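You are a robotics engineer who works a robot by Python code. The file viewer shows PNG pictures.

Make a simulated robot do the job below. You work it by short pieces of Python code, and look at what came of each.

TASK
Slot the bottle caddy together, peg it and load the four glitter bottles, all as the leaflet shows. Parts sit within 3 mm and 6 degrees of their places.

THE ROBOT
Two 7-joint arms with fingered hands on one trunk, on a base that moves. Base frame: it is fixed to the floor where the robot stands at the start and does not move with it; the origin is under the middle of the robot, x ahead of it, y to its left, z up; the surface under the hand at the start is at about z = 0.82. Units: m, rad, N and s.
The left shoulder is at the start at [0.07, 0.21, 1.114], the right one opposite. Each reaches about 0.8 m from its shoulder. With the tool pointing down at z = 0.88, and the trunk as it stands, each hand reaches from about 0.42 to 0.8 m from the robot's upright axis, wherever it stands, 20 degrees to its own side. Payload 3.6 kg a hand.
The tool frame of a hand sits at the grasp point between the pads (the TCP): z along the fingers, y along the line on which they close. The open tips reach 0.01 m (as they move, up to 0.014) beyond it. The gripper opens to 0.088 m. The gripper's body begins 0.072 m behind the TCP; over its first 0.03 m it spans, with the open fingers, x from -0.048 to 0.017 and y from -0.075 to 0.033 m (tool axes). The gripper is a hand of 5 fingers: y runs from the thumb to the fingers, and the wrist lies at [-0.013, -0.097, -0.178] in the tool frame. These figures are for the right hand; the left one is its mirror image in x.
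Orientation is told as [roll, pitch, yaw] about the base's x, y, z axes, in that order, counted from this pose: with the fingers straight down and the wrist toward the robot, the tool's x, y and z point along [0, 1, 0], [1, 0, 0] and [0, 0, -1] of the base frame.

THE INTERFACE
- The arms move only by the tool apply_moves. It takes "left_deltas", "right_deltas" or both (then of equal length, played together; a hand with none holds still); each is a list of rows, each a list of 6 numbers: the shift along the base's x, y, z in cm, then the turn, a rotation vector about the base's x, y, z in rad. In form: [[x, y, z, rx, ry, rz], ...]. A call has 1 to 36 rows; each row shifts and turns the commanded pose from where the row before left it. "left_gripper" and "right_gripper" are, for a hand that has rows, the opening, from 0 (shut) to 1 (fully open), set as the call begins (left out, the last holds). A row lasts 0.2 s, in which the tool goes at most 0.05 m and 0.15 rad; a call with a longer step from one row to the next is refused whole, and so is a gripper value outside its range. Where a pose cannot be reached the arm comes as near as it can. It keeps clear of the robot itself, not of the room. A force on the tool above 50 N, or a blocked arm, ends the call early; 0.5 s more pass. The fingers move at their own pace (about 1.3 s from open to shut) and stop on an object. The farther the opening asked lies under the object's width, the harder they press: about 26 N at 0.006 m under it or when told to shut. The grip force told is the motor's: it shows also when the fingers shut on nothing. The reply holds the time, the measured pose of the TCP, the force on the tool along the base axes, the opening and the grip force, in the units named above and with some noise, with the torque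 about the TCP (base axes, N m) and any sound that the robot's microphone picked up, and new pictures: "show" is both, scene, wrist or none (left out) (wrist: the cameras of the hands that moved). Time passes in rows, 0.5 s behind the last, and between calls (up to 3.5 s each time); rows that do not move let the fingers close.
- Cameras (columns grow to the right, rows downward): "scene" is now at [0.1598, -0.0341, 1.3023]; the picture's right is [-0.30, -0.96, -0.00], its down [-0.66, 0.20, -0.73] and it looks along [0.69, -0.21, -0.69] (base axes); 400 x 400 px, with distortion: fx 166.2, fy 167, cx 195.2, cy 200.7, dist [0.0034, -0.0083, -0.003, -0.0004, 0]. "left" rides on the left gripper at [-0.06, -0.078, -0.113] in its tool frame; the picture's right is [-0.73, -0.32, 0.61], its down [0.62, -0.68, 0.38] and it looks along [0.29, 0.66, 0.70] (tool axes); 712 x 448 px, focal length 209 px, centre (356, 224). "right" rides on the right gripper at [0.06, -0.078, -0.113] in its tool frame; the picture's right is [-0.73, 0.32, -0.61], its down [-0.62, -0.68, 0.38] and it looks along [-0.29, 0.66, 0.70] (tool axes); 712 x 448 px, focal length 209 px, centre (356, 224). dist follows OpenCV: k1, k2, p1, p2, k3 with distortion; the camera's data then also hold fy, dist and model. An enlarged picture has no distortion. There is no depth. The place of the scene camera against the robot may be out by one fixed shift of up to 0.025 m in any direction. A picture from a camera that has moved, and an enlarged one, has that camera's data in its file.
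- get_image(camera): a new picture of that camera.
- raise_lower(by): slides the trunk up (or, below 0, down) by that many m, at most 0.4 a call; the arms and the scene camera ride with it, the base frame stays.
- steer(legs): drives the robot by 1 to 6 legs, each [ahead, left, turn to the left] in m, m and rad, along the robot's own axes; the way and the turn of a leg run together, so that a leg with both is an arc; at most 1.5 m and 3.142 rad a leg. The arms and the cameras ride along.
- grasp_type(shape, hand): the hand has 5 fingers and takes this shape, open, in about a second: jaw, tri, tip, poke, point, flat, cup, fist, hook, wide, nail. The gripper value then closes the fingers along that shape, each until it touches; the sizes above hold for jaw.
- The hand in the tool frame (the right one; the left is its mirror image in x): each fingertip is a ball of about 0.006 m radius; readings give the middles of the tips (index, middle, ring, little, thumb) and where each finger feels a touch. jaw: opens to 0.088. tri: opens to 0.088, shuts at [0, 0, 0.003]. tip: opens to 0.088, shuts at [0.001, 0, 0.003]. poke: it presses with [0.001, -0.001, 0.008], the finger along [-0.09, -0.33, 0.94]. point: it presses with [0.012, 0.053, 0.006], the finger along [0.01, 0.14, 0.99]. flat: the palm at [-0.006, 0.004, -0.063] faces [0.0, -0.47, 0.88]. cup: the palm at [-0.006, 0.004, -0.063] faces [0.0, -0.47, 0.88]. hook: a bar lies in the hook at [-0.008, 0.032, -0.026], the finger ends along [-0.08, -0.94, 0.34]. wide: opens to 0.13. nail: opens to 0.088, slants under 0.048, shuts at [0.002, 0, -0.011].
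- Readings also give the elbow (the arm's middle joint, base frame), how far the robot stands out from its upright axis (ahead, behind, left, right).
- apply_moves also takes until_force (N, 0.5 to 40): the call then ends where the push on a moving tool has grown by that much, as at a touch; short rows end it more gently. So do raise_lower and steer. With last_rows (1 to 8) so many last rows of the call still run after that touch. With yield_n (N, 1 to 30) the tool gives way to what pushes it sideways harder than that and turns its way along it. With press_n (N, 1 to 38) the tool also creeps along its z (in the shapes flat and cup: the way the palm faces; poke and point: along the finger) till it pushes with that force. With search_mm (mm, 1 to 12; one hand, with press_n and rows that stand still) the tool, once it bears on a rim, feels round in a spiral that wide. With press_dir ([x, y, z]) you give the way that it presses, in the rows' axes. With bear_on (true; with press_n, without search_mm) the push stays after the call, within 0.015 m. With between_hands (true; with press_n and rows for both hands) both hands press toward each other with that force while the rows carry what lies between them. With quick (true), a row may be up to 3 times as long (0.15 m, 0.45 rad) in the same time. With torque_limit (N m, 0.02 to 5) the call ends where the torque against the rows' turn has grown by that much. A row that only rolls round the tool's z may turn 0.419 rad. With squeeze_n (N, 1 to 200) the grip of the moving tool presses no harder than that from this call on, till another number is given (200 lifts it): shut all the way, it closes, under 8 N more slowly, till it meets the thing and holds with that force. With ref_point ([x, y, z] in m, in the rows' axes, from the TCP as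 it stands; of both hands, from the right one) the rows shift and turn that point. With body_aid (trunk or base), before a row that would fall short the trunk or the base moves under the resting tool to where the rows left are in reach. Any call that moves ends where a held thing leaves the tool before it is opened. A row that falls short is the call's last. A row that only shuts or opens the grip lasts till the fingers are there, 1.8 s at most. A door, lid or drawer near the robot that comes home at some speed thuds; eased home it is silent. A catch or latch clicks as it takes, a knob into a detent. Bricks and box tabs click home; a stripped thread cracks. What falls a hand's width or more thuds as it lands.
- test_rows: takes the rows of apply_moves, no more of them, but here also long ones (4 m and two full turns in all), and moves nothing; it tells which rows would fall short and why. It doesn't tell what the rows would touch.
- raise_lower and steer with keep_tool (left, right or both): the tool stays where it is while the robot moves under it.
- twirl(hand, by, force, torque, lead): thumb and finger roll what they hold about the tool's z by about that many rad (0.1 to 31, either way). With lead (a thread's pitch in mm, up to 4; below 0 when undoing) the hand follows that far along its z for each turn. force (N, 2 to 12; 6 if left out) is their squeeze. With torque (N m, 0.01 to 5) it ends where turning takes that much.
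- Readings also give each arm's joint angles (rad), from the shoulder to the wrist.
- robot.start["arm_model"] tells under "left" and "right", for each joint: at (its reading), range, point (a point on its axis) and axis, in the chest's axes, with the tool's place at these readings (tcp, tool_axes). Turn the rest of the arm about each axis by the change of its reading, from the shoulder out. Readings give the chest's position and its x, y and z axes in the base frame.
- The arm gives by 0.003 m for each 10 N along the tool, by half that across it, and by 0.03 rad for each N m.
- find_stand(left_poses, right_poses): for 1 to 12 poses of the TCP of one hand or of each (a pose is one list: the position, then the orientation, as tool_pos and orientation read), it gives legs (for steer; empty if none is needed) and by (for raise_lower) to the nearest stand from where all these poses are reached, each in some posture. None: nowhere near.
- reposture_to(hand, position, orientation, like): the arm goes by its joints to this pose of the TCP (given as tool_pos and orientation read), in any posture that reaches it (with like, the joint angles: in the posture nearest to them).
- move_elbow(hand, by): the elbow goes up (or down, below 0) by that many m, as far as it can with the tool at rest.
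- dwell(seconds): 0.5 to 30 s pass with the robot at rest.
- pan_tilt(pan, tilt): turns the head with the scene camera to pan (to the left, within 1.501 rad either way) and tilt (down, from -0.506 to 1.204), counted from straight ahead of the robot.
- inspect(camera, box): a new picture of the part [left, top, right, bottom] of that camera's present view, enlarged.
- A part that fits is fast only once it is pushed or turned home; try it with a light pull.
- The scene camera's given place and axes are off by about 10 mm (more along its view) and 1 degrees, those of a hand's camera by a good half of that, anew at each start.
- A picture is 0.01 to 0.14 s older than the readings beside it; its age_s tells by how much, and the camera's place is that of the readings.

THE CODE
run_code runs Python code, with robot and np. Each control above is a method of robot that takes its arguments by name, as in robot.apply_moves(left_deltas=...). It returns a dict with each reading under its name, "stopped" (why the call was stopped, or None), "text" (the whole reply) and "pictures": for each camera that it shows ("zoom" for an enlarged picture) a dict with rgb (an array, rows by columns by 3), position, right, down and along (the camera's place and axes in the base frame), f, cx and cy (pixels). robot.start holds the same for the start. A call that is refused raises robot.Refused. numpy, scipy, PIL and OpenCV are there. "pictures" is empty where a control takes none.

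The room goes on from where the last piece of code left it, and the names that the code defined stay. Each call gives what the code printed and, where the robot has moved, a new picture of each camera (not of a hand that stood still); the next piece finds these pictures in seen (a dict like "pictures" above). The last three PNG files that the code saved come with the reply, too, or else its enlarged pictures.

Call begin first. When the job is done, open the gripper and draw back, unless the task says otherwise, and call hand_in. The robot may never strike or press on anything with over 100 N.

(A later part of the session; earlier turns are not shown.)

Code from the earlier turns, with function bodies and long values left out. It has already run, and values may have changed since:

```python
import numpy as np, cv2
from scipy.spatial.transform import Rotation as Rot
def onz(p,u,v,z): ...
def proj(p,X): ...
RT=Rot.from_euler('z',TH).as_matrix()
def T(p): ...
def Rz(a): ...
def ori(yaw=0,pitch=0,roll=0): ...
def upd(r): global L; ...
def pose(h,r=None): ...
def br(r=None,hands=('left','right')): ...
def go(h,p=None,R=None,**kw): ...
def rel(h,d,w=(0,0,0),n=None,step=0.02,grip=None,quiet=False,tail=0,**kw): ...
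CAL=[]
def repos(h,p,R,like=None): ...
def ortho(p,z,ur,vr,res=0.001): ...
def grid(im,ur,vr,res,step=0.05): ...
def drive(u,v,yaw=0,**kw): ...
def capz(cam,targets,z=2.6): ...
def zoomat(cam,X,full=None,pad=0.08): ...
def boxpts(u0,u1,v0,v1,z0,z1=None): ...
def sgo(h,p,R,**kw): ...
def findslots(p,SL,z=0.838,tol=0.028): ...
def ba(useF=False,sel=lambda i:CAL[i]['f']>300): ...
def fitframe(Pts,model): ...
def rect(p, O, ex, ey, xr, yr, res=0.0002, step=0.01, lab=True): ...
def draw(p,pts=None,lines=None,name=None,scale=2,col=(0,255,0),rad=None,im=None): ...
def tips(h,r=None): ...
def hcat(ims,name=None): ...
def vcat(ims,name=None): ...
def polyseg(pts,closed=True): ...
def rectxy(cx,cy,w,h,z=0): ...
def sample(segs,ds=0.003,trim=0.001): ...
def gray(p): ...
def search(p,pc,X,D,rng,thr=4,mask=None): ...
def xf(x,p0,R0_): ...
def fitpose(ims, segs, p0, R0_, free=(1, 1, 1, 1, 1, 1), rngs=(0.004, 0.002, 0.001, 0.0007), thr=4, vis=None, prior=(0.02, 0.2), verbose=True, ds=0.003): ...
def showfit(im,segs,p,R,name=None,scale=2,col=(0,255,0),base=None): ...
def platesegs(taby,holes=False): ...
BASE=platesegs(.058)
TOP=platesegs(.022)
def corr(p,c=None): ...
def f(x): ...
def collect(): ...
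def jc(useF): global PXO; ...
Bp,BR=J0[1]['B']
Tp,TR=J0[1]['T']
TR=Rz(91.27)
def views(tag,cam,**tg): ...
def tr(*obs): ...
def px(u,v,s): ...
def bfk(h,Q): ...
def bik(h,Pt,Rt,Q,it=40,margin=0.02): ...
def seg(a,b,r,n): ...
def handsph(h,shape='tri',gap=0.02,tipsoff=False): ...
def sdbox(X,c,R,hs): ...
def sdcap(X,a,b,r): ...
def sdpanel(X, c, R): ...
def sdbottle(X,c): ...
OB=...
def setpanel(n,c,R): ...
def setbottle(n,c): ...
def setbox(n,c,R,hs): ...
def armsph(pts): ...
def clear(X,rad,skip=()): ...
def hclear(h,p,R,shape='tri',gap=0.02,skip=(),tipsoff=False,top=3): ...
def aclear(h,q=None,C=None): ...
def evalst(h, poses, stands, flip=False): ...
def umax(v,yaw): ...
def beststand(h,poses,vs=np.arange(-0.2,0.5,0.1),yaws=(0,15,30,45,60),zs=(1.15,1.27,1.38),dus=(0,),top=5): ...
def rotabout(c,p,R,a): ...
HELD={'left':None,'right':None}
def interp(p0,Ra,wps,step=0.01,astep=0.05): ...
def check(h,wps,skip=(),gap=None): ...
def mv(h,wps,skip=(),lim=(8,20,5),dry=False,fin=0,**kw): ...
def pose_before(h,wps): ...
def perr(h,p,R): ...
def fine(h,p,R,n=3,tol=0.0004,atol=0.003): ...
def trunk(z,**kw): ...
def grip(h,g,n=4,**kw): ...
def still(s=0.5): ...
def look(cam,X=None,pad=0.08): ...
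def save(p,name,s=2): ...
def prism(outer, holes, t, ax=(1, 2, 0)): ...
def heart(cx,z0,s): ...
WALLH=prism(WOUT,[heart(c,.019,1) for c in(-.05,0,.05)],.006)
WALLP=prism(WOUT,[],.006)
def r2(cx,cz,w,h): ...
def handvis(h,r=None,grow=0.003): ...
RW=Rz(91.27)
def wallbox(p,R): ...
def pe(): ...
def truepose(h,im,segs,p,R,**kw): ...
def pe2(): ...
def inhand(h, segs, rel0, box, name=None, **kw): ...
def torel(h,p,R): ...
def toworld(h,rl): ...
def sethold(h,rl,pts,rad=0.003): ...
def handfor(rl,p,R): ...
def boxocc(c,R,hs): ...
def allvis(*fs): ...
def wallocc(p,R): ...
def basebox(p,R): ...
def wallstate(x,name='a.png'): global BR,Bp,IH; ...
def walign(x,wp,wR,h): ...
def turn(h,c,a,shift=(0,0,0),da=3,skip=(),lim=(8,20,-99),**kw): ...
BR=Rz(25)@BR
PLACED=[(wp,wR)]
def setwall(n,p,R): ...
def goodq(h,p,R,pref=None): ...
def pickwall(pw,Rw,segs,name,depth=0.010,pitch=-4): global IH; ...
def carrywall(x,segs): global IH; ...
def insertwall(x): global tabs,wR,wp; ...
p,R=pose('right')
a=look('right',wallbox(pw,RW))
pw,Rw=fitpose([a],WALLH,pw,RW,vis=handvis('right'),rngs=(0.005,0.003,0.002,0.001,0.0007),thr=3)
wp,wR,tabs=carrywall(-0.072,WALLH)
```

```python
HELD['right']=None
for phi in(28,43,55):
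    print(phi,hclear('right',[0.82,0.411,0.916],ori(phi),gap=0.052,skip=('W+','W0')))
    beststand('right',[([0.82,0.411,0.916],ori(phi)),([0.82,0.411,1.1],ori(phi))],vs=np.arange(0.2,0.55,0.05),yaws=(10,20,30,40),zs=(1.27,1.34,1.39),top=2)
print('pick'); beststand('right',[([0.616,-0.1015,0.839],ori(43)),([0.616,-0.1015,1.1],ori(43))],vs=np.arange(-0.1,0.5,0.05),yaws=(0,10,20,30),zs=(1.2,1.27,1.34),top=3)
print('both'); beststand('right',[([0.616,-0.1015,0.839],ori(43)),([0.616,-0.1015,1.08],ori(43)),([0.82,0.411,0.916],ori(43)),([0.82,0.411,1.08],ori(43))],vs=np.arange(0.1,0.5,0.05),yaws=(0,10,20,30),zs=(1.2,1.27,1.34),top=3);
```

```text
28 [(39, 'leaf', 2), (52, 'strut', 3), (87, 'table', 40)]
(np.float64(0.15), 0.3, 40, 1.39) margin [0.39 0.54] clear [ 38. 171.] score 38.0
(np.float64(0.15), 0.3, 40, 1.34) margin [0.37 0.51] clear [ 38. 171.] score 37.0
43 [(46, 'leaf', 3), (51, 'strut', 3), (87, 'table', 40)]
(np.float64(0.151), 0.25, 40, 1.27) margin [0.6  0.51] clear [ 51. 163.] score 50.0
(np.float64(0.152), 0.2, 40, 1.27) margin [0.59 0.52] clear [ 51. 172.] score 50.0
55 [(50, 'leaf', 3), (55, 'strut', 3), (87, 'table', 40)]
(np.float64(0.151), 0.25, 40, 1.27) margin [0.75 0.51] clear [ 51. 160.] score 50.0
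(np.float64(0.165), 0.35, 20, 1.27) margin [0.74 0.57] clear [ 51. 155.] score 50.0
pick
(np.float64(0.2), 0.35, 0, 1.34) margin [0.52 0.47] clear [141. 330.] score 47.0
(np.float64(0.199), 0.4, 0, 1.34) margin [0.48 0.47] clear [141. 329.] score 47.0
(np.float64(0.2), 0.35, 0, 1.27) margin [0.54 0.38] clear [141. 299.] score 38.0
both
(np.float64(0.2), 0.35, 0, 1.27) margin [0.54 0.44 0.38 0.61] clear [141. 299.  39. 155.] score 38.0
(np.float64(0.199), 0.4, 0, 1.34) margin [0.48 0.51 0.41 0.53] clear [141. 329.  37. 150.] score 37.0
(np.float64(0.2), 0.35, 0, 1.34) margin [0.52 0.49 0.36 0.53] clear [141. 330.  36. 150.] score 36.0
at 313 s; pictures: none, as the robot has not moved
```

```python
turn('right',Bp,13.5,da=1.5,skip=('W+','W0')); 
PLACED=[rotabout(Bp,p,R,13.5) for p,R in PLACED]; BR=Rz(13.5)@BR
wp,wR,tabs=wallstate(-0.072)
grip('right',0.25,n=6,quiet=True)
wp,wR,tabs=wallstate(-0.072)
for n in('W+','W0'): del OB[n]
setbox('caddy',Bp+[0,0,0.03],BR,[.08,.085,.048])
p,R=pose('right')
mv('right',[(p+[0,0,0.05],None),([0.85,0.36,1.08],ori(60,0))],skip=('caddy',))
def caddybox(z=0.08): return Bp+boxpts(-.08,.08,-.105,.105,0,z)@BR.T
def checkwalls(name='a.png',cam='right'):
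    global Bp,BR
    a=look(cam,caddybox()); hv=handvis(cam); W3=[(Bp+BR@[x,0,0],BR) for x in(.072,0,-.072)]
    Bp,BR=fitpose([a],BASE,Bp,BR,vis=allvis(hv,*[wallocc(*q) for q in W3]),free=(1,1,1,0,0,1),rngs=(0.003,0.002,0.001,0.0007)); im=showfit(a,BASE,Bp,BR,col=(255,255,0)); out=[]
    for i,x in enumerate((.072,0,-.072)):
        sg=WALLP if i==1 else WALLH
        p,R=fitpose([a],sg,Bp+BR@[x,0,0],BR,vis=allvis(hv,*[wallocc(*q) for j,q in enumerate(W3) if j!=i]),thr=3,prior=(0.001,0.05),verbose=False); showfit(a,sg,p,R,name,base=im)
        print('wall',x,'foot',((BR.T@(p-Bp)-[x,0,0])*1000).round(1),'top tabs',[((BR.T@(p+R@[0,y,.076]-Bp)-[x,y,.076])*1000).round(1) for y in(-.045,.045)]); out.append((p,R))
    return out
PLACED=checkwalls()
```

```text
check {'hand': (28, 'silver', 3), 'arm': (35, 'endA'), 'held': (999,), 'margin': 0.16, 'err': 0.0011, 'q': array([ 1.07,  0.33, -1.36,  0.19,  2.23, -1.15, -1.81])} 
t=315.4 stop=None baseT=(0.166,0.417,14.9) chest_z=1.3448
 right: p=[0.8187 0.3402 0.9011] ypr=[88.2 -3.6 -0.2] F=[-0.3 -0.3  1.1] M=[-0.02  0.02 -0.07] gap=0.0002 gf=25.7 el=[0.565 0.238 1.204] q=[ 1.07  0.31 -1.36  0.16  2.24 -1.16 -1.81]
  | right_touch: [[0.0061, 0.0031, 0.003], [-0.0057, 0.0003, 0.0022], -, -, [0.0001, -0.0044, 0.0029]]
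  arm clear (44, 'endB')
 fit p [0.8192 0.3393 0.8382] ypr [83.78  0.89 -0.18] n [(156, 251)] med 0.125 sd [0.1  0.2  0.25 0.16 0.18 0.21]
 fit p [0.8168 0.4177 0.83  ] ypr [91.18  0.    0.  ] n [(14, 442)] med 0.162 sd [0.5  1.27 2.52 0.46]
 in hand [-0.3 -4.9 62.7] tab tips in the slots frame mm [[-12.4, -0.4, 0.3], [-0.8, -1.1, 0.0]] tilt [-0.1  0.9 -7.4]
 fit p [0.8195 0.3355 0.8379] ypr [82.67  5.18 -0.62] n [(135, 251)] med 0.092 sd [0.11 0.12 0.22 0.13 0.16 0.12]
 fit p [0.8182 0.4119 0.8495] ypr [94.92  0.    0.  ] n [(28, 442)] med 0.251 sd [0.61 1.35 2.93 0.26]
 in hand [-0.2 -9.  61.5] tab tips in the slots frame mm [[-14.5, 6.4, -19.1], [4.5, 4.4, -20.0]] tilt [ -0.1   5.2 -12.2]
check {'hand': (33, 'silver', 3), 'arm': (50, 'endB'), 'held': (999,), 'margin': 0.02, 'err': 0.0509, 'q': array([ 1.41,  0.23, -1.17,  0.05,  1.78, -1.29, -1.12])} 
t=320.0 stop=None baseT=(0.166,0.417,14.9) chest_z=1.3429
 right: p=[0.8481 0.3578 1.0799] ypr=[60.  -0.1 -0.2] F=[ 0.   0.2 -0.4] M=[-0.01 -0.04  0.  ] gap=0.022 gf=0.1 el=[0.564 0.104 1.305] q=[ 1.4   0.79 -1.57  1.21  1.78 -0.82 -0.48]
  arm clear (158, 'endB')
 fit p [0.8193 0.4126 0.8482] ypr [94.77  0.    0.  ] n [(47, 442)] med 0.512 sd [0.15 0.18 0.63 0.13]
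wall 0.072 foot [ 1.  -0.1 -6. ] top tabs [array([ 5.4,  0.3, -5.9]), array([ 4.5,  0.3, -6.3])]
wall 0 foot [-0.1  3.3 -0.1] top tabs [array([ 0. , -3. , -4.2]), array([-1.3, -3.4,  3.5])]
wall -0.072 foot [-0.8 -0.2 -0. ] top tabs [array([-0.1, -1.1, -0.5]), array([ 0.9, -1.1,  0.5])]
at 320 s; pictures: scene, right, a.png
```

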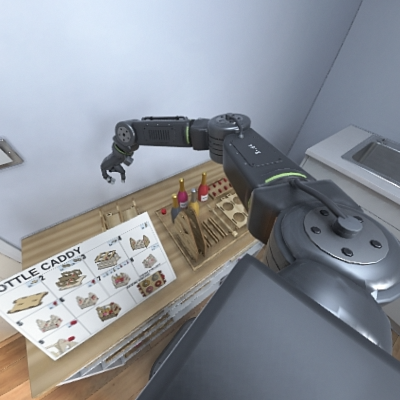

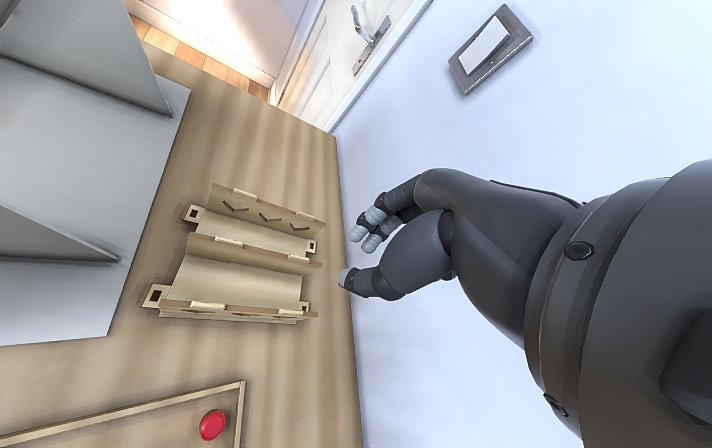

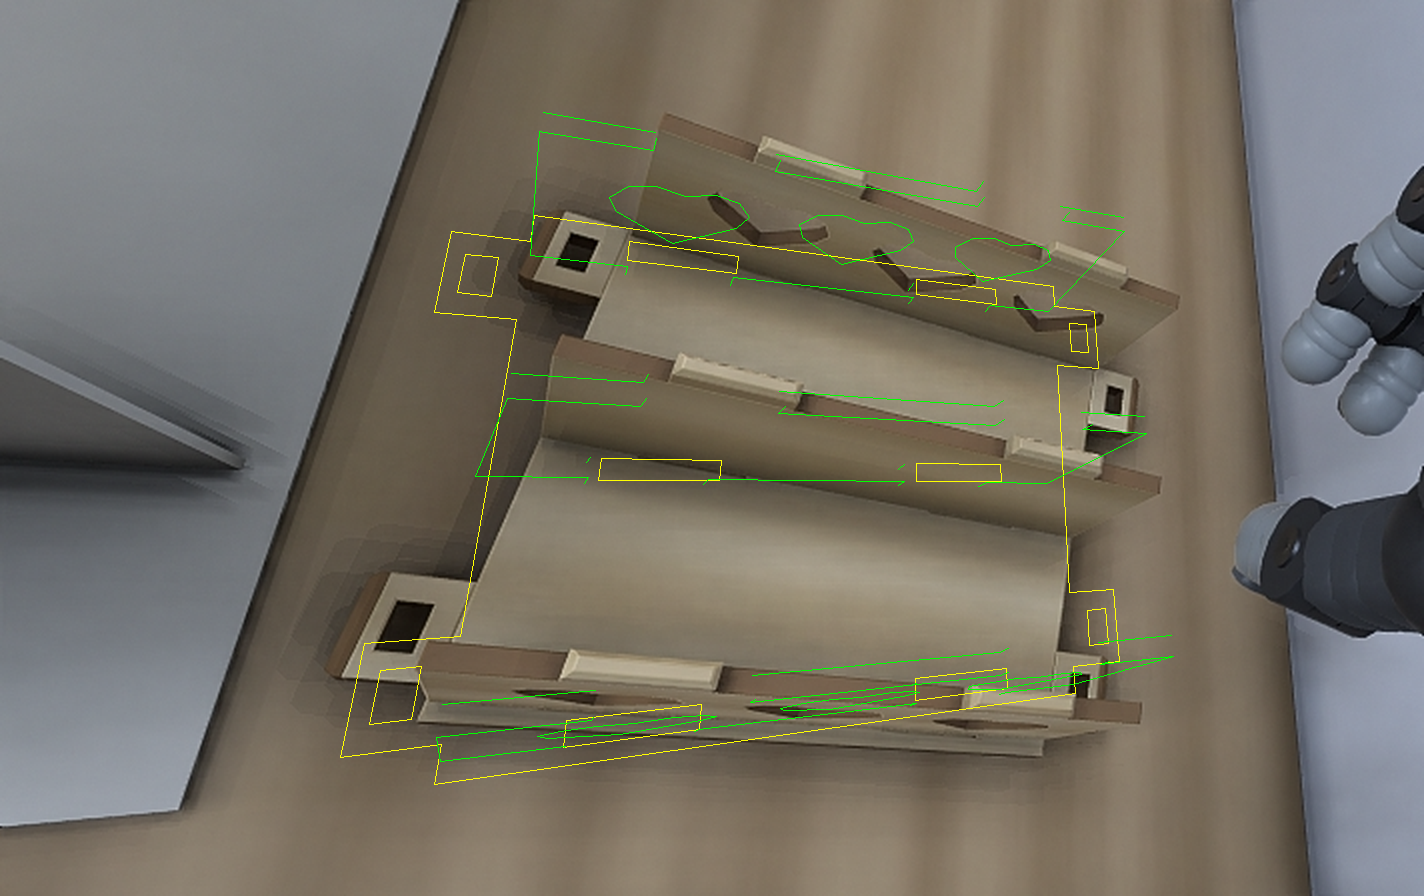

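```python
def score(ims,segs,p,R,vis=None,thr=3):
    s=0;tot=0
    for im in ims:
        pc=corr(im); sg=segs(R.T@(T(pc['position'])-p)) if callable(segs) else segs
        Xl,Dl=sample(sg); X=p+Xl@R.T; m=None if vis is None else vis(pc,X)
        ok,q,n,sc=search(im,pc,X,Dl@R.T,0.0007,thr,m); e=((proj(pc,X@RT.T)-q)*n).sum(1)*sc*1000
        s+=(ok&(np.abs(e)<0.3)).sum(); tot+=len(X) if m is None else m.sum()
    return int(s),int(tot)
def fitbest(ims,segs,cands,visf=None,**kw):
    best=None; thr=kw.get('thr',3)
    for p,R in cands:
        try: a,b=fitpose(ims,segs,p,R,vis=None if visf is None else visf(p,R),verbose=False,**kw)
        except Exception as e: continue
        s=score(ims,segs,a,b,None if visf is None else visf(a,b),thr)
        if best is None or s[0]>best[0][0]: best=(s,a,b)
    print(' best',best[0],best[1].round(4),np.degrees(Rot.from_matrix(best[2]).as_euler('xyz'))[::-1].round(2)); return best[1],best[2]
a=look('right',caddybox()); hv=handvis('right')
vf=lambda p,R:allvis(hv,*[wallocc(p+R@[x,0,0],R) for x in(.072,0,-.072)])
c=[(np.array([0.819,0.339,0.839])+Rz(y)@[.072,dy,0],Rz(y)) for y in(80,82,84,86) for dy in(-.003,.003)]
Bp,BR=fitbest([a],BASE,c,vf,free=(1,1,1,0,0,1),rngs=(0.005,0.003,0.002,0.001,0.0007))
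PLACED=checkwalls()
```

```text
best (193, 209) [0.8281 0.4104 0.8394] [82.98  0.    0.  ]
 fit p [0.8281 0.4104 0.8394] ypr [83.01  0.    0.  ] n [(209, 442)] med 0.064 sd [0.04 0.04 0.13 0.02]
wall 0.072 foot [ 0.  -0.6 -0.4] top tabs [array([ 0.3, -0.6, -0.4]), array([ 0.5, -0.6, -0.4])]
wall 0 foot [0.  0.3 0.4] top tabs [array([0.1, 0.4, 0.4]), array([0.2, 0.4, 0.3])]
wall -0.072 foot [-0.2 -0.1  0.6] top tabs [array([ 0.3, -0.7,  0.2]), array([-0.2, -0.7,  1. ])]
at 320 s; pictures: a.png
```

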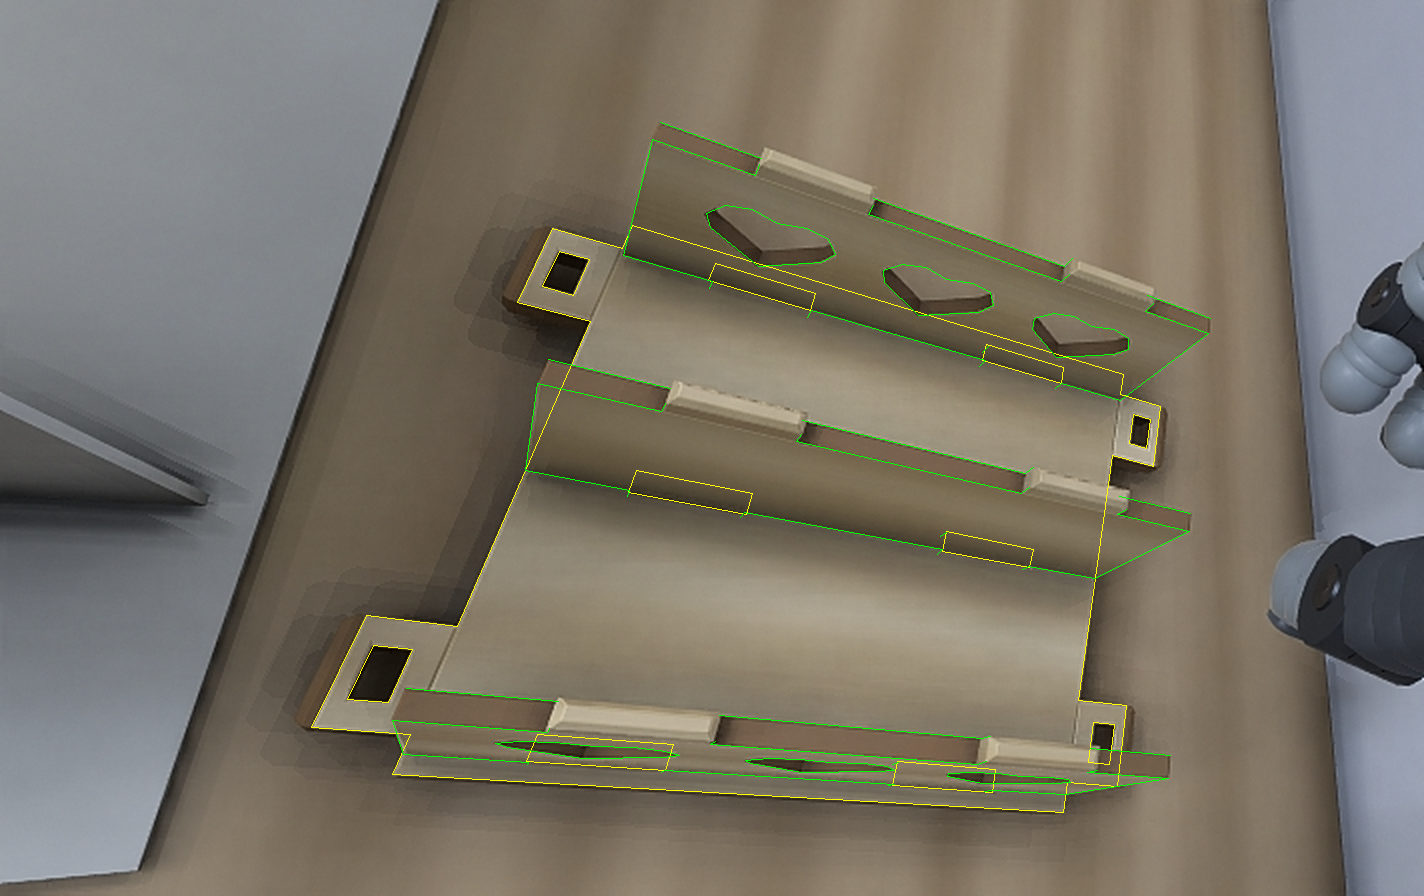

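```python
setbox('caddy',Bp+[0,0,0.03],BR,[.08,.085,.048])
mv('right',[([0.80,0.30,1.15],ori(50,0)),([0.72,0.1,1.18],ori(43,0))])
ps=corr(CAL[13]); print(T(onz(ps,100+533/4-.5,170+198/4-.5,0)),T(onz(ps,100+12/4-.5,170+203/4-.5,0)),T(onz(ps,100+685/4-.5,170+47/4-.5,0.79)),T(onz(ps,100+716/4-.5,170+36/4-.5,0.817)))
beststand('right',[([0.616,-0.1015,0.839],ori(43)),([0.616,-0.1015,1.08],ori(43)),([0.828,0.41,0.916],ori(35)),([0.828,0.41,1.08],ori(35))],vs=np.arange(0.1,0.5,0.05),yaws=(0,10,20,30),zs=(1.2,1.27,1.34,1.39),top=5)
beststand('right',[([0.828,0.41,0.916],ori(35)),([0.828,0.41,1.08],ori(35))],vs=np.arange(0.1,0.5,0.05),yaws=(0,10,20,30,40),zs=(1.2,1.27,1.34,1.39),top=5);
```

```text
check {'hand': (130, 'leaf', 3), 'arm': (163, 'endA'), 'held': (999,), 'margin': 0.4, 'err': 0.0002, 'q': array([ 1.61,  1.65, -1.56,  1.78,  1.83, -1.02, -0.42])} 
t=323.7 stop=None baseT=(0.166,0.417,14.9) chest_z=1.3438
 right: p=[0.7203 0.1008 1.1806] ypr=[43.3 -0.2  0.1] F=[ 0.   0.  -0.6] M=[-0.01  0.01  0.01] gap=0.0216 gf=0.0 el=[ 0.375 -0.062  1.347] q=[ 1.55  1.64 -1.5   1.78  1.83 -1.01 -0.42]
  arm clear (282, 'endA')
[ 0.4856 -0.3452 -0.    ] [0.4578 0.7993 0.    ] [ 0.4594 -0.3288  0.79  ] [ 0.4589 -0.3494  0.817 ]
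(np.float64(0.166), 0.3, 20, 1.39) margin [0.42 0.41 0.38 0.67] clear [141. 325.  39. 160.] score 38.0
(np.float64(0.2), 0.35, 0, 1.27) margin [0.54 0.44 0.38 0.51] clear [141. 299.  35. 149.] score 35.0
(np.float64(0.199), 0.4, 0, 1.34) margin [0.48 0.51 0.38 0.52] clear [141. 329.  35. 150.] score 35.0
(np.float64(0.18), 0.35, 10, 1.34) margin [0.35 0.5  0.46 0.51] clear [141. 315.  38. 153.] score 35.0
(np.float64(0.199), 0.4, 0, 1.27) margin [0.44 0.35 0.37 0.53] clear [141. 298.  36. 148.] score 35.0
(np.float64(0.148), 0.4, 40, 1.39) margin [0.49 0.53] clear [ 48. 159.] score 48.0
(np.float64(0.15), 0.3, 40, 1.39) margin [0.58 0.53] clear [ 48. 158.] score 48.0
(np.float64(0.151), 0.25, 40, 1.39) margin [0.5  0.64] clear [ 48. 160.] score 48.0
(np.float64(0.149), 0.35, 40, 1.39) margin [0.61 0.57] clear [ 48. 159.] score 48.0
(np.float64(0.151), 0.25, 40, 1.34) margin [0.63 0.55] clear [ 47. 160.] score 47.0
at 324 s; pictures: scene, right
```

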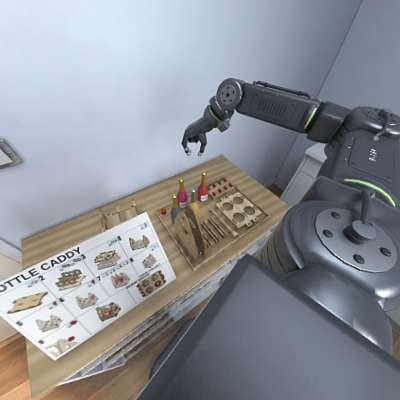

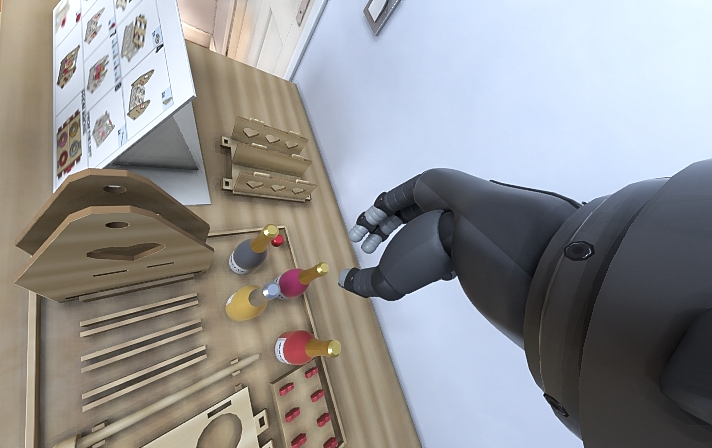

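```python
trunk(1.385); drive(0.17,0.30,20)
upd(robot.pan_tilt(pan=-0.95,tilt=0.95));
def platebox(p,R): return p+boxpts(-.08,.08,-.105,.105,-.006,0)@R.T
mv('right',[([0.63,-0.09,1.1],ori(43.27)),([0.6157,-0.1015,0.89],ori(43.27))],grip=0.8)
def holesegs():
    s=[]
    for x in(-.036,.036):
        for y in(-.04,.04):
            a=(np.arange(16)+0.5)*np.pi/8; s+=polyseg(np.c_[x+.0288*np.cos(a),y+.0288*np.sin(a),0*a])
    return s
TOPH=TOP+holesegs()
a=look('right',platebox(Tp,TR)); tp,tR=fitpose([a],TOPH,Tp,TR,vis=handvis('right')); showfit(a,TOPH,tp,tR,'a.png');
```

```text
t=327.3 stop=None baseT=(0.172,0.300,20.1) chest_z=1.3839
 left: p=[0.593  0.8306 1.4231] ypr=[20.3 -0.1 15.2] F=[-0.2 -0.8 -0.4] M=[-0.01 -0.    0.01] gap=0.0875 gf=0.0 el=[0.227 0.788 1.529] q=[ 2.4   0.91 -2.1   1.52  1.52 -1.3   0.46]
 right: p=[0.7498 0.0319 1.2221] ypr=[48.4 -0.1  0.1] F=[-1.2  1.1  0.2] M=[ 0.   -0.03 -0.03] gap=0.0216 gf=0.1 el=[ 0.423 -0.161  1.386] q=[ 1.62  1.64 -1.57  1.78  1.83 -1.02 -0.42]
check {'hand': (47, 'tray', 40), 'arm': (233, 'tray'), 'held': (999,), 'margin': 0.02, 'err': 0.0416, 'q': array([ 1.5 ,  1.62, -2.55,  1.56,  2.84, -0.21, -1.67])} 
t=333.2 stop=None baseT=(0.172,0.300,20.1) chest_z=1.3849
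 right: p=[ 0.616  -0.101   0.8895] ypr=[43.1 -0.1 -0.1] F=[-0.5 -0.4 -0.1] M=[-0.01 -0.    0.03] gap=0.0722 gf=0.0 el=[ 0.294 -0.088  1.161] q=[ 2.65  2.52 -2.56  1.35  1.44 -1.03 -1.28]
  arm clear (191, 'tray')
 fit p [ 0.6163 -0.1006  0.84  ] ypr [91.25  0.09 -0.05] n [(457, 634)] med 0.05 sd [0.03 0.03 0.06 0.06 0.06 0.02]
at 333 s; pictures: scene, right, left, a.png
```

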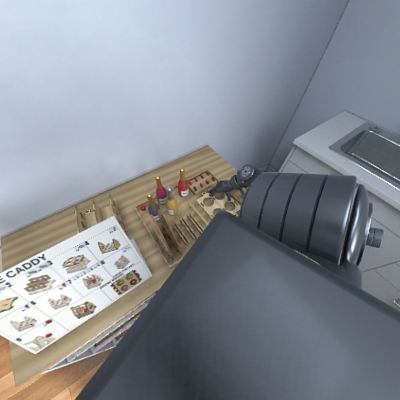

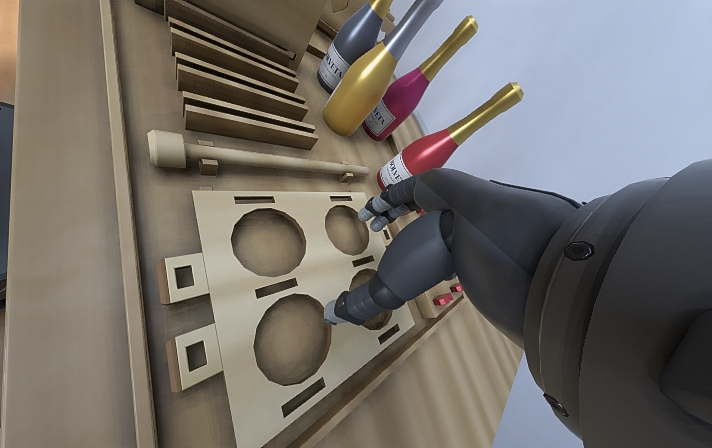

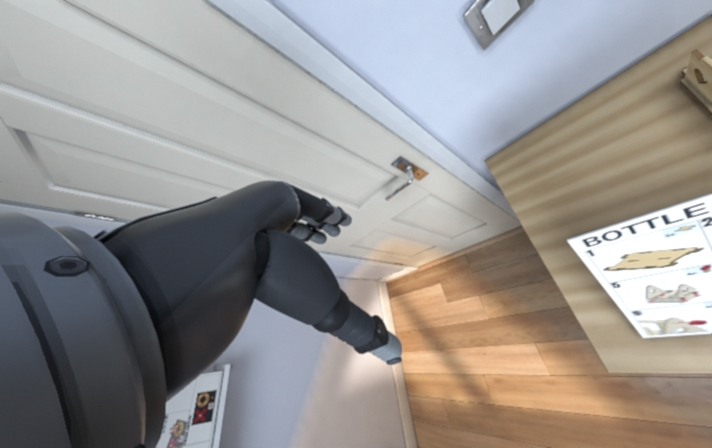

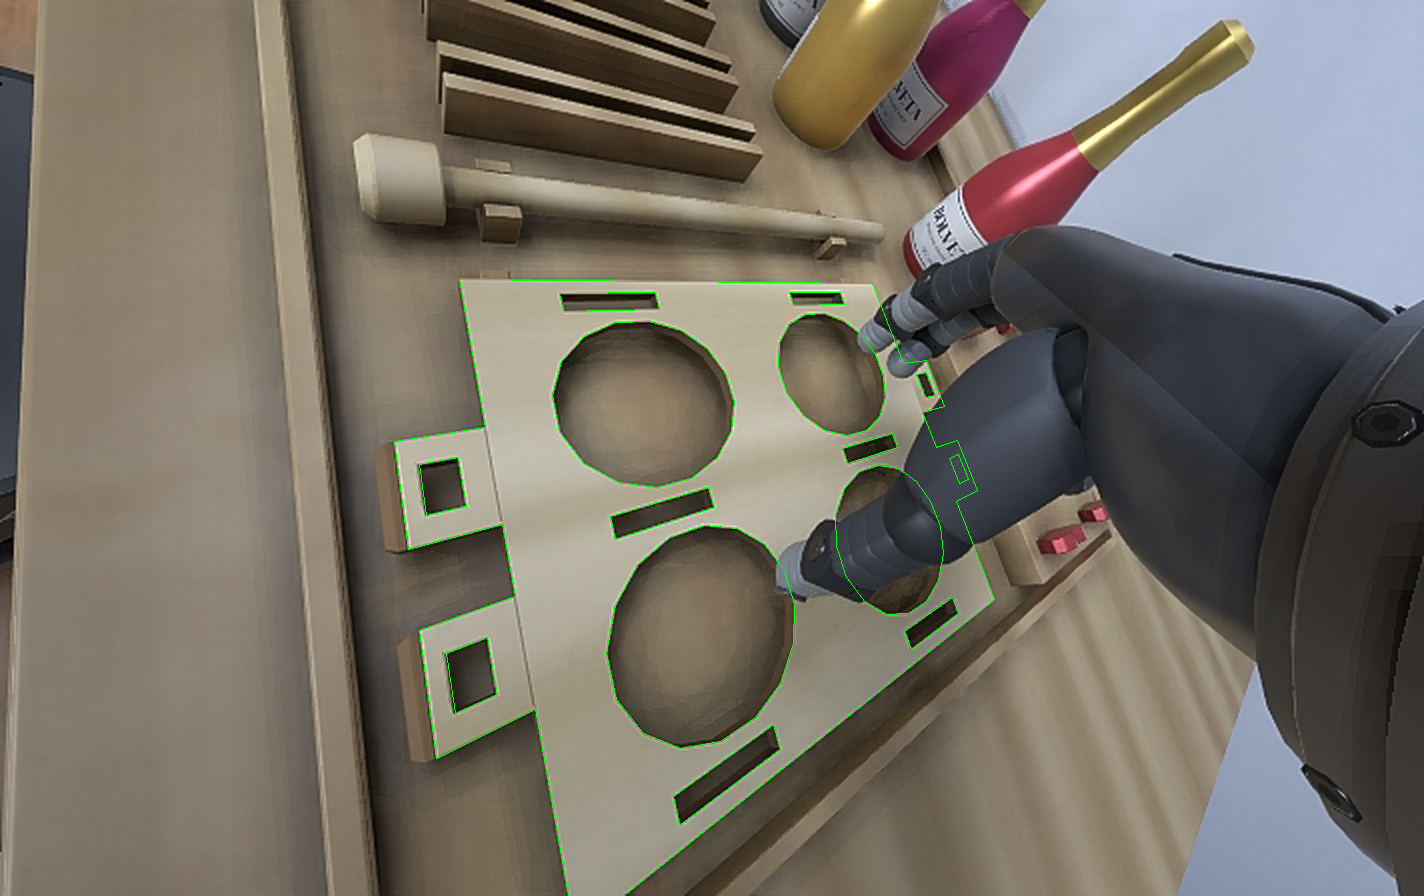

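```python
src=open('/workdir/c.py').read().replace("mg[:,3]-=0.3; mg=mg.min(1)","mg[:,3]-=0.3; mg=np.minimum.reduce([mg.min(1),1.45-Q[:,1],np.abs(Q[:,5])*1.2])")
open('/workdir/c.py','w').write(src); _OB=dict(OB); exec(src); OB=_OB
st,Q=beststand('right',[([0.616,-0.1015,0.839],ori(43)),([0.616,-0.1015,1.15],ori(43))],vs=np.arange(-0.1,0.35,0.05),yaws=(0,10,20,30),zs=(1.2,1.27,1.34),dus=(0,0.06),top=5); print(Q)
mv('right',([0.62,-0.1,1.0],None),dry=True);
```

```text
(np.float64(0.15), -0.1, 0, 1.2) margin [0.33 0.24] clear [141. 381.] score 24.0
(np.float64(0.145), 0.15, 0, 1.2) margin [0.29 0.22] clear [141. 384.] score 22.0
(np.float64(0.146), 0.1, 0, 1.2) margin [0.28 0.18] clear [141. 386.] score 18.0
(np.float64(0.149), -0.05, 0, 1.2) margin [0.28 0.18] clear [141. 383.] score 18.0
(np.float64(0.15), -0.1, 0, 1.27) margin [0.5  0.16] clear [141. 387.] score 16.0
[[ 1.0171  0.5746 -1.5167  1.8785  0.6474 -0.9504  0.7151]
 [ 1.9111  0.6016 -1.5417  1.9768  1.5124 -1.1511  0.7151]]
check {'hand': (55, 'tray', 40), 'arm': (200, 'tray'), 'held': (999,), 'margin': 0.02, 'err': 0.0002, 'q': array([ 2.48,  2.44, -2.36,  1.68,  1.45, -1.17, -1.  ])}
at 333 s; pictures: scene
```

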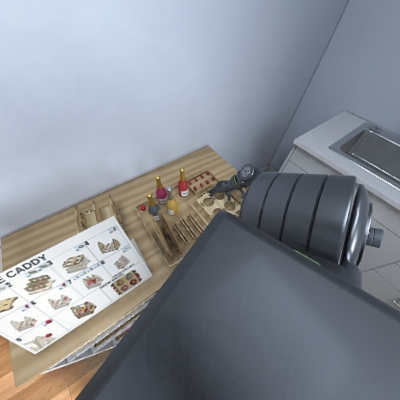

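```python
st,Q=beststand('right',[([0.616,-0.1015,0.839],ori(43)),([0.616,-0.1015,1.15],ori(43))],vs=np.arange(-0.1,0.3,0.05),yaws=(0,10,20),zs=(1.2,1.27,1.34),dus=(0.06,0.12,0.18),top=5); print(Q)
mv('right',([0.64,-0.1,1.14],None))
```

```text
(np.float64(0.01), -0.1, 10, 1.2) margin [0.65 0.53] clear [141. 387.] score 50.0
(np.float64(0.009), -0.05, 10, 1.2) margin [0.68 0.52] clear [141. 387.] score 50.0
(np.float64(0.028), 0.0, 0, 1.2) margin [0.7  0.53] clear [141. 387.] score 50.0
(np.float64(0.03), -0.1, 0, 1.2) margin [0.64 0.56] clear [141. 387.] score 50.0
(np.float64(0.029), -0.05, 0, 1.2) margin [0.66 0.55] clear [141. 387.] score 50.0
[[ 1.0866  0.6205 -1.4255  1.4477  0.9772 -0.7683  0.3683]
 [ 2.1591  0.6113 -2.0393  1.5484  1.8692 -0.8652  0.3003]]
check {'hand': (56, 'tray', 40), 'arm': (201, 'tray'), 'held': (999,), 'margin': 0.02, 'err': 0.0002, 'q': array([ 2.41,  2.27, -2.08,  1.84,  1.56, -1.39, -0.74])} 
t=335.6 stop=None baseT=(0.172,0.300,20.1) chest_z=1.3846
 right: p=[ 0.6415 -0.1013  1.1395] ypr=[43.1 -0.1 -0.1] F=[ 0.  -0.3  0.6] M=[-0.01 -0.01  0.01] gap=0.0722 gf=0.0 el=[ 0.283 -0.168  1.299] q=[ 2.1   2.17 -2.    1.83  1.73 -1.17 -0.76]
  arm clear (319, 'endA')
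at 336 s; pictures: scene, right
```

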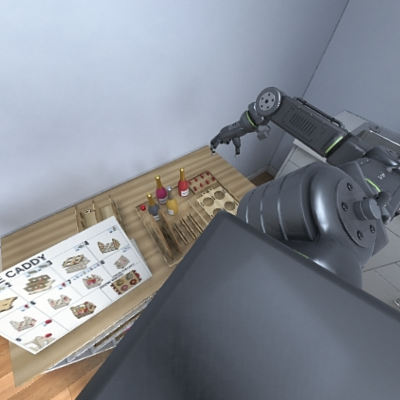

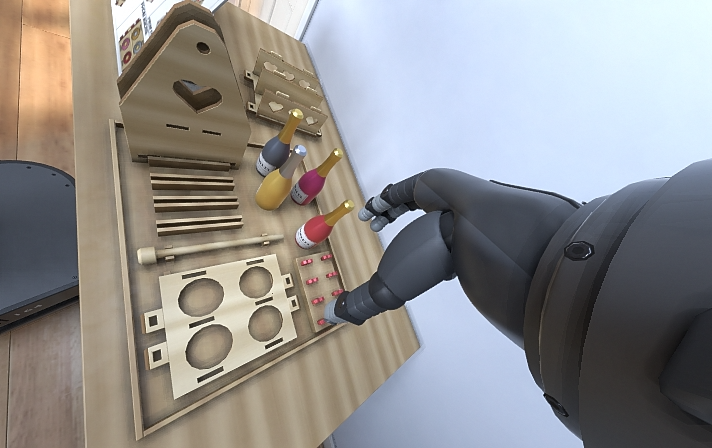

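```python
drive(0.04,0.03,5)
q=goodq('right',[0.58,-0.15,1.27],ori(43),pref=np.array([2,.6,-1.9,1.5,1.8,-.9,.3])); print(q)
repos('right',[0.58,-0.15,1.27],ori(43),q)
trunk(1.25); br(None,'left')
upd(robot.pan_tilt(pan=-0.3,tilt=0.8));
mv('right',[([0.6157,-0.1015,1.0],ori(43.27)),([0.6157,-0.1015,0.875],ori(43.27))])
a=look('right',platebox(Tp,TR)); tp,tR=fitpose([a],TOPH,Tp,TR,vis=handvis('right')); showfit(a,TOPH,tp,tR,'a.png');
```

```text
t=338.9 stop=None baseT=(0.036,0.028,4.8) chest_z=1.3835
 left: p=[0.585  0.4281 1.4225] ypr=[ 4.8 -0.1 15.2] F=[1.5 0.6 0.1] M=[0.   0.   0.05] gap=0.0875 gf=0.0 el=[0.218 0.484 1.526] q=[ 2.41  0.91 -2.11  1.52  1.52 -1.3   0.45]
 right: p=[ 0.3854 -0.4839  1.1396] ypr=[27.7 -0.2 -0.2] F=[-0.  -0.7  0.2] M=[-0.02 -0.01  0.01] gap=0.0722 gf=0.0 el=[ 0.029 -0.453  1.298] q=[ 2.1   2.17 -2.    1.83  1.73 -1.17 -0.76]
[ 2.1173  1.0771 -2.0526  1.8782  1.7594 -0.8622  0.0868]
t=341.2 stop=None baseT=(0.036,0.028,4.8) chest_z=1.3826
 right: p=[ 0.5798 -0.1503  1.2698] ypr=[43.   0.2  0.1] F=[-0.1  0.1  0.2] M=[ 0.    0.02 -0.01] gap=0.0722 gf=0.1 el=[ 0.296 -0.423  1.458] q=[ 2.1   1.09 -2.02  1.89  1.74 -0.89  0.1 ]
t=343.5 stop=None baseT=(0.036,0.028,4.8) chest_z=1.2531
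 left: p=[0.5865 0.4298 1.29  ] ypr=[ 4.8 -0.1 15.1] F=[-0.  -0.7  0. ] M=[-0.02  0.01 -0.02] gap=0.0875 gf=0.1 el=[0.221 0.484 1.4  ] q=[ 2.42  0.91 -2.11  1.52  1.52 -1.3   0.46]
check {'hand': (32, 'tray', 40), 'arm': (179, 'tray'), 'held': (999,), 'margin': 0.39, 'err': 0.0002, 'q': array([ 1.53,  0.75, -2.17,  1.55,  1.25, -0.31,  0.4 ])} 
t=347.5 stop=None baseT=(0.036,0.028,4.8) chest_z=1.2553
 right: p=[ 0.6153 -0.101   0.8734] ypr=[43.4  0.1 -0.1] F=[-1.  -1.1 -0.7] M=[-0.02  0.01  0.01] gap=0.0722 gf=0.0 el=[ 0.38  -0.345  1.221] q=[ 1.5   0.75 -2.14  1.54  1.25 -0.32  0.38]
  arm clear (178, 'tray')
 fit p [ 0.6153 -0.1012  0.8396] ypr [91.25  0.08 -0.15] n [(440, 634)] med 0.047 sd [0.03 0.03 0.05 0.05 0.05 0.02]
at 347 s; pictures: scene, right, left, a.png
```

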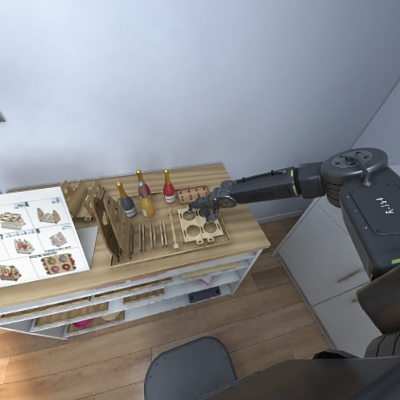

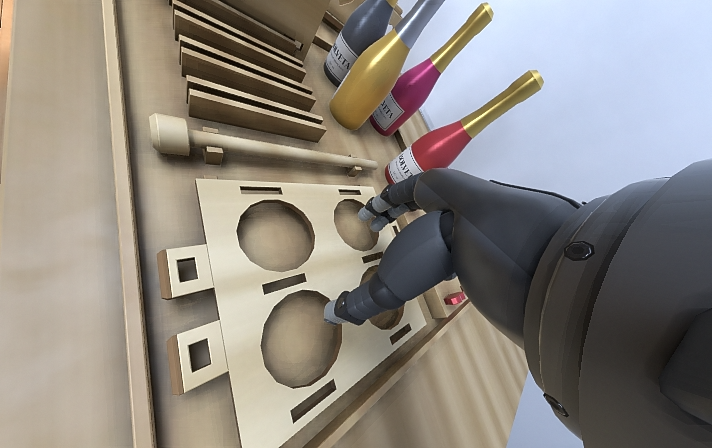

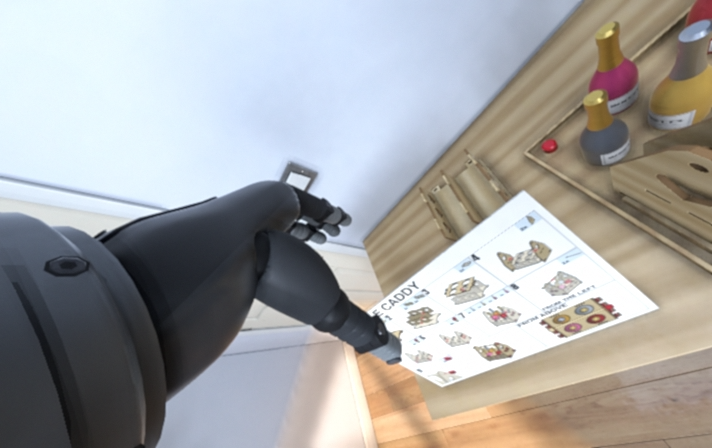

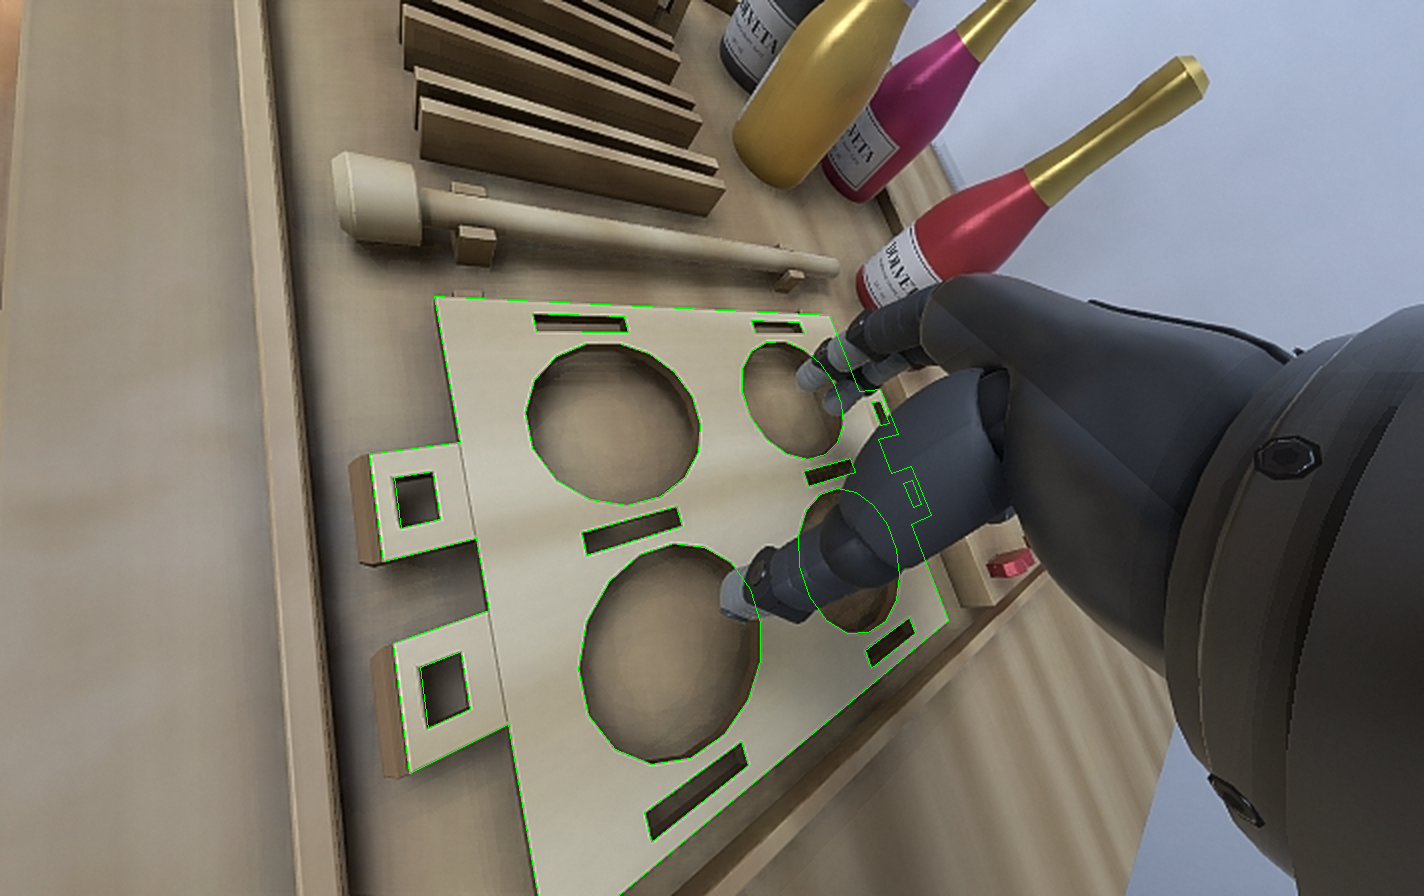

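```python
go('right',[tp[0],tp[1],0.8385],ori(43.27),step=0.006,until_force=3)
grip('right',0.47,n=6)
print(L['right_fingertips'])
IH=inhand('right',TOPH,torel('right',tp,tR),platebox,thr=4)
rel('right',[0,0,0.02],n=6,until_force=6)
IH=inhand('right',TOPH,IH,platebox,'a.png',thr=4)
for i in range(2): still(1.5); IH=inhand('right',TOPH,IH,platebox,thr=4)
br(None,'right')
```

```text
t=349.3 stop=None baseT=(0.036,0.028,4.8) chest_z=1.2499
 right: p=[ 0.6147 -0.1016  0.8414] ypr=[43.1 -0.3  0.1] F=[0.6 0.8 0.1] M=[-0.01 -0.02  0.  ] gap=0.0722 gf=0.0 el=[ 0.384 -0.335  1.199] q=[ 1.44  0.71 -2.16  1.47  1.2  -0.26  0.43]
t=352.4 stop=None baseT=(0.036,0.028,4.8) chest_z=1.2499
 right: p=[ 0.6159 -0.1007  0.8405] ypr=[43.1 -0.3  0.1] F=[ 0.2 -0.1  0. ] M=[ 0.01  0.   -0.01] gap=0.0362 gf=0.9 el=[ 0.382 -0.337  1.203] q=[ 1.44  0.71 -2.16  1.47  1.2  -0.26  0.43]
  | left_mean force: [-0.02, 0.07, 0.03]
  | right_mean force: [-0.02, 0.03, 0.16]
  | right_touch: [[0.0091, 0.0258, -0.0098], -, -, -, [0.0006, -0.0249, -0.0185]]
[[0.0074, 0.0239, 0.0031], [-0.0069, 0.0234, 0.0028], [-0.0214, -0.005, -0.048], [-0.0314, -0.0076, -0.0534], [0.0003, -0.025, 0.0027]]
 fit p [ 0.6145 -0.1022  0.8435] ypr [90.37  1.34  0.97] n [(185, 634)] med 0.357 sd [0.11 0.12 0.11 0.11 0.1  0.07]
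 in hand [-0.1 -2.  -3. ] change [-0.2 -1.2 -4. ] [ 1.67 -0.19  0.9 ]
t=354.3 stop=None baseT=(0.036,0.028,4.8) chest_z=1.2499
 right: p=[ 0.6145 -0.1012  0.8599] ypr=[43.1 -0.3  0.2] F=[ 0.8 -0.6 -1. ] M=[0.   0.   0.02] gap=0.0363 gf=0.1 el=[ 0.384 -0.343  1.215] q=[ 1.49  0.74 -2.16  1.52  1.22 -0.29  0.42]
  | right_touch: [[0.0084, 0.0242, -0.0094], -, -, -, [0.0013, -0.0247, -0.0175]]
 fit p [ 0.6132 -0.0997  0.8622] ypr [91.86  3.95  1.58] n [(191, 634)] med 0.424 sd [0.1  0.13 0.11 0.14 0.11 0.08]
 in hand [ 2.   0.1 -2.2] change [2.1 2.1 0.8] [ 2.21 -1.64 -1.47]
 fit p [ 0.6117 -0.0962  0.8622] ypr [94.19  6.6   2.97] n [(193, 634)] med 0.39 sd [0.07 0.14 0.16 0.13 0.15 0.08]
 in hand [ 5.2  1.5 -2. ] change [3.2 1.4 0.3] [ 2.77 -1.12 -2.2 ]
 fit p [ 0.6112 -0.0954  0.8651] ypr [95.27  7.77  5.8 ] n [(205, 634)] med 0.248 sd [0.06 0.09 0.14 0.1  0.11 0.06]
 in hand [ 6.1  1.6 -4.9] change [ 0.9  0.1 -2.9] [ 2.93  0.83 -0.72]
t=357.3 stop=None baseT=(0.036,0.028,4.8) chest_z=1.2499
 right: p=[ 0.6141 -0.101   0.8602] ypr=[43.1 -0.3  0.2] F=[ 0.7  0.7 -1.1] M=[-0.02 -0.01  0.01] gap=0.0363 gf=0.5 el=[ 0.384 -0.343  1.215] q=[ 1.49  0.74 -2.16  1.53  1.21 -0.29  0.42]
  | left_mean force: [-0.13, 0.2, -0.16]
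  | right_mean force: [-0.12, -0.03, -0.9]
  | right_touch: [[0.009, 0.0257, -0.0093], -, -, -, [0.0007, -0.0254, -0.0182]]
at 357 s; pictures: scene, right, a.png
```

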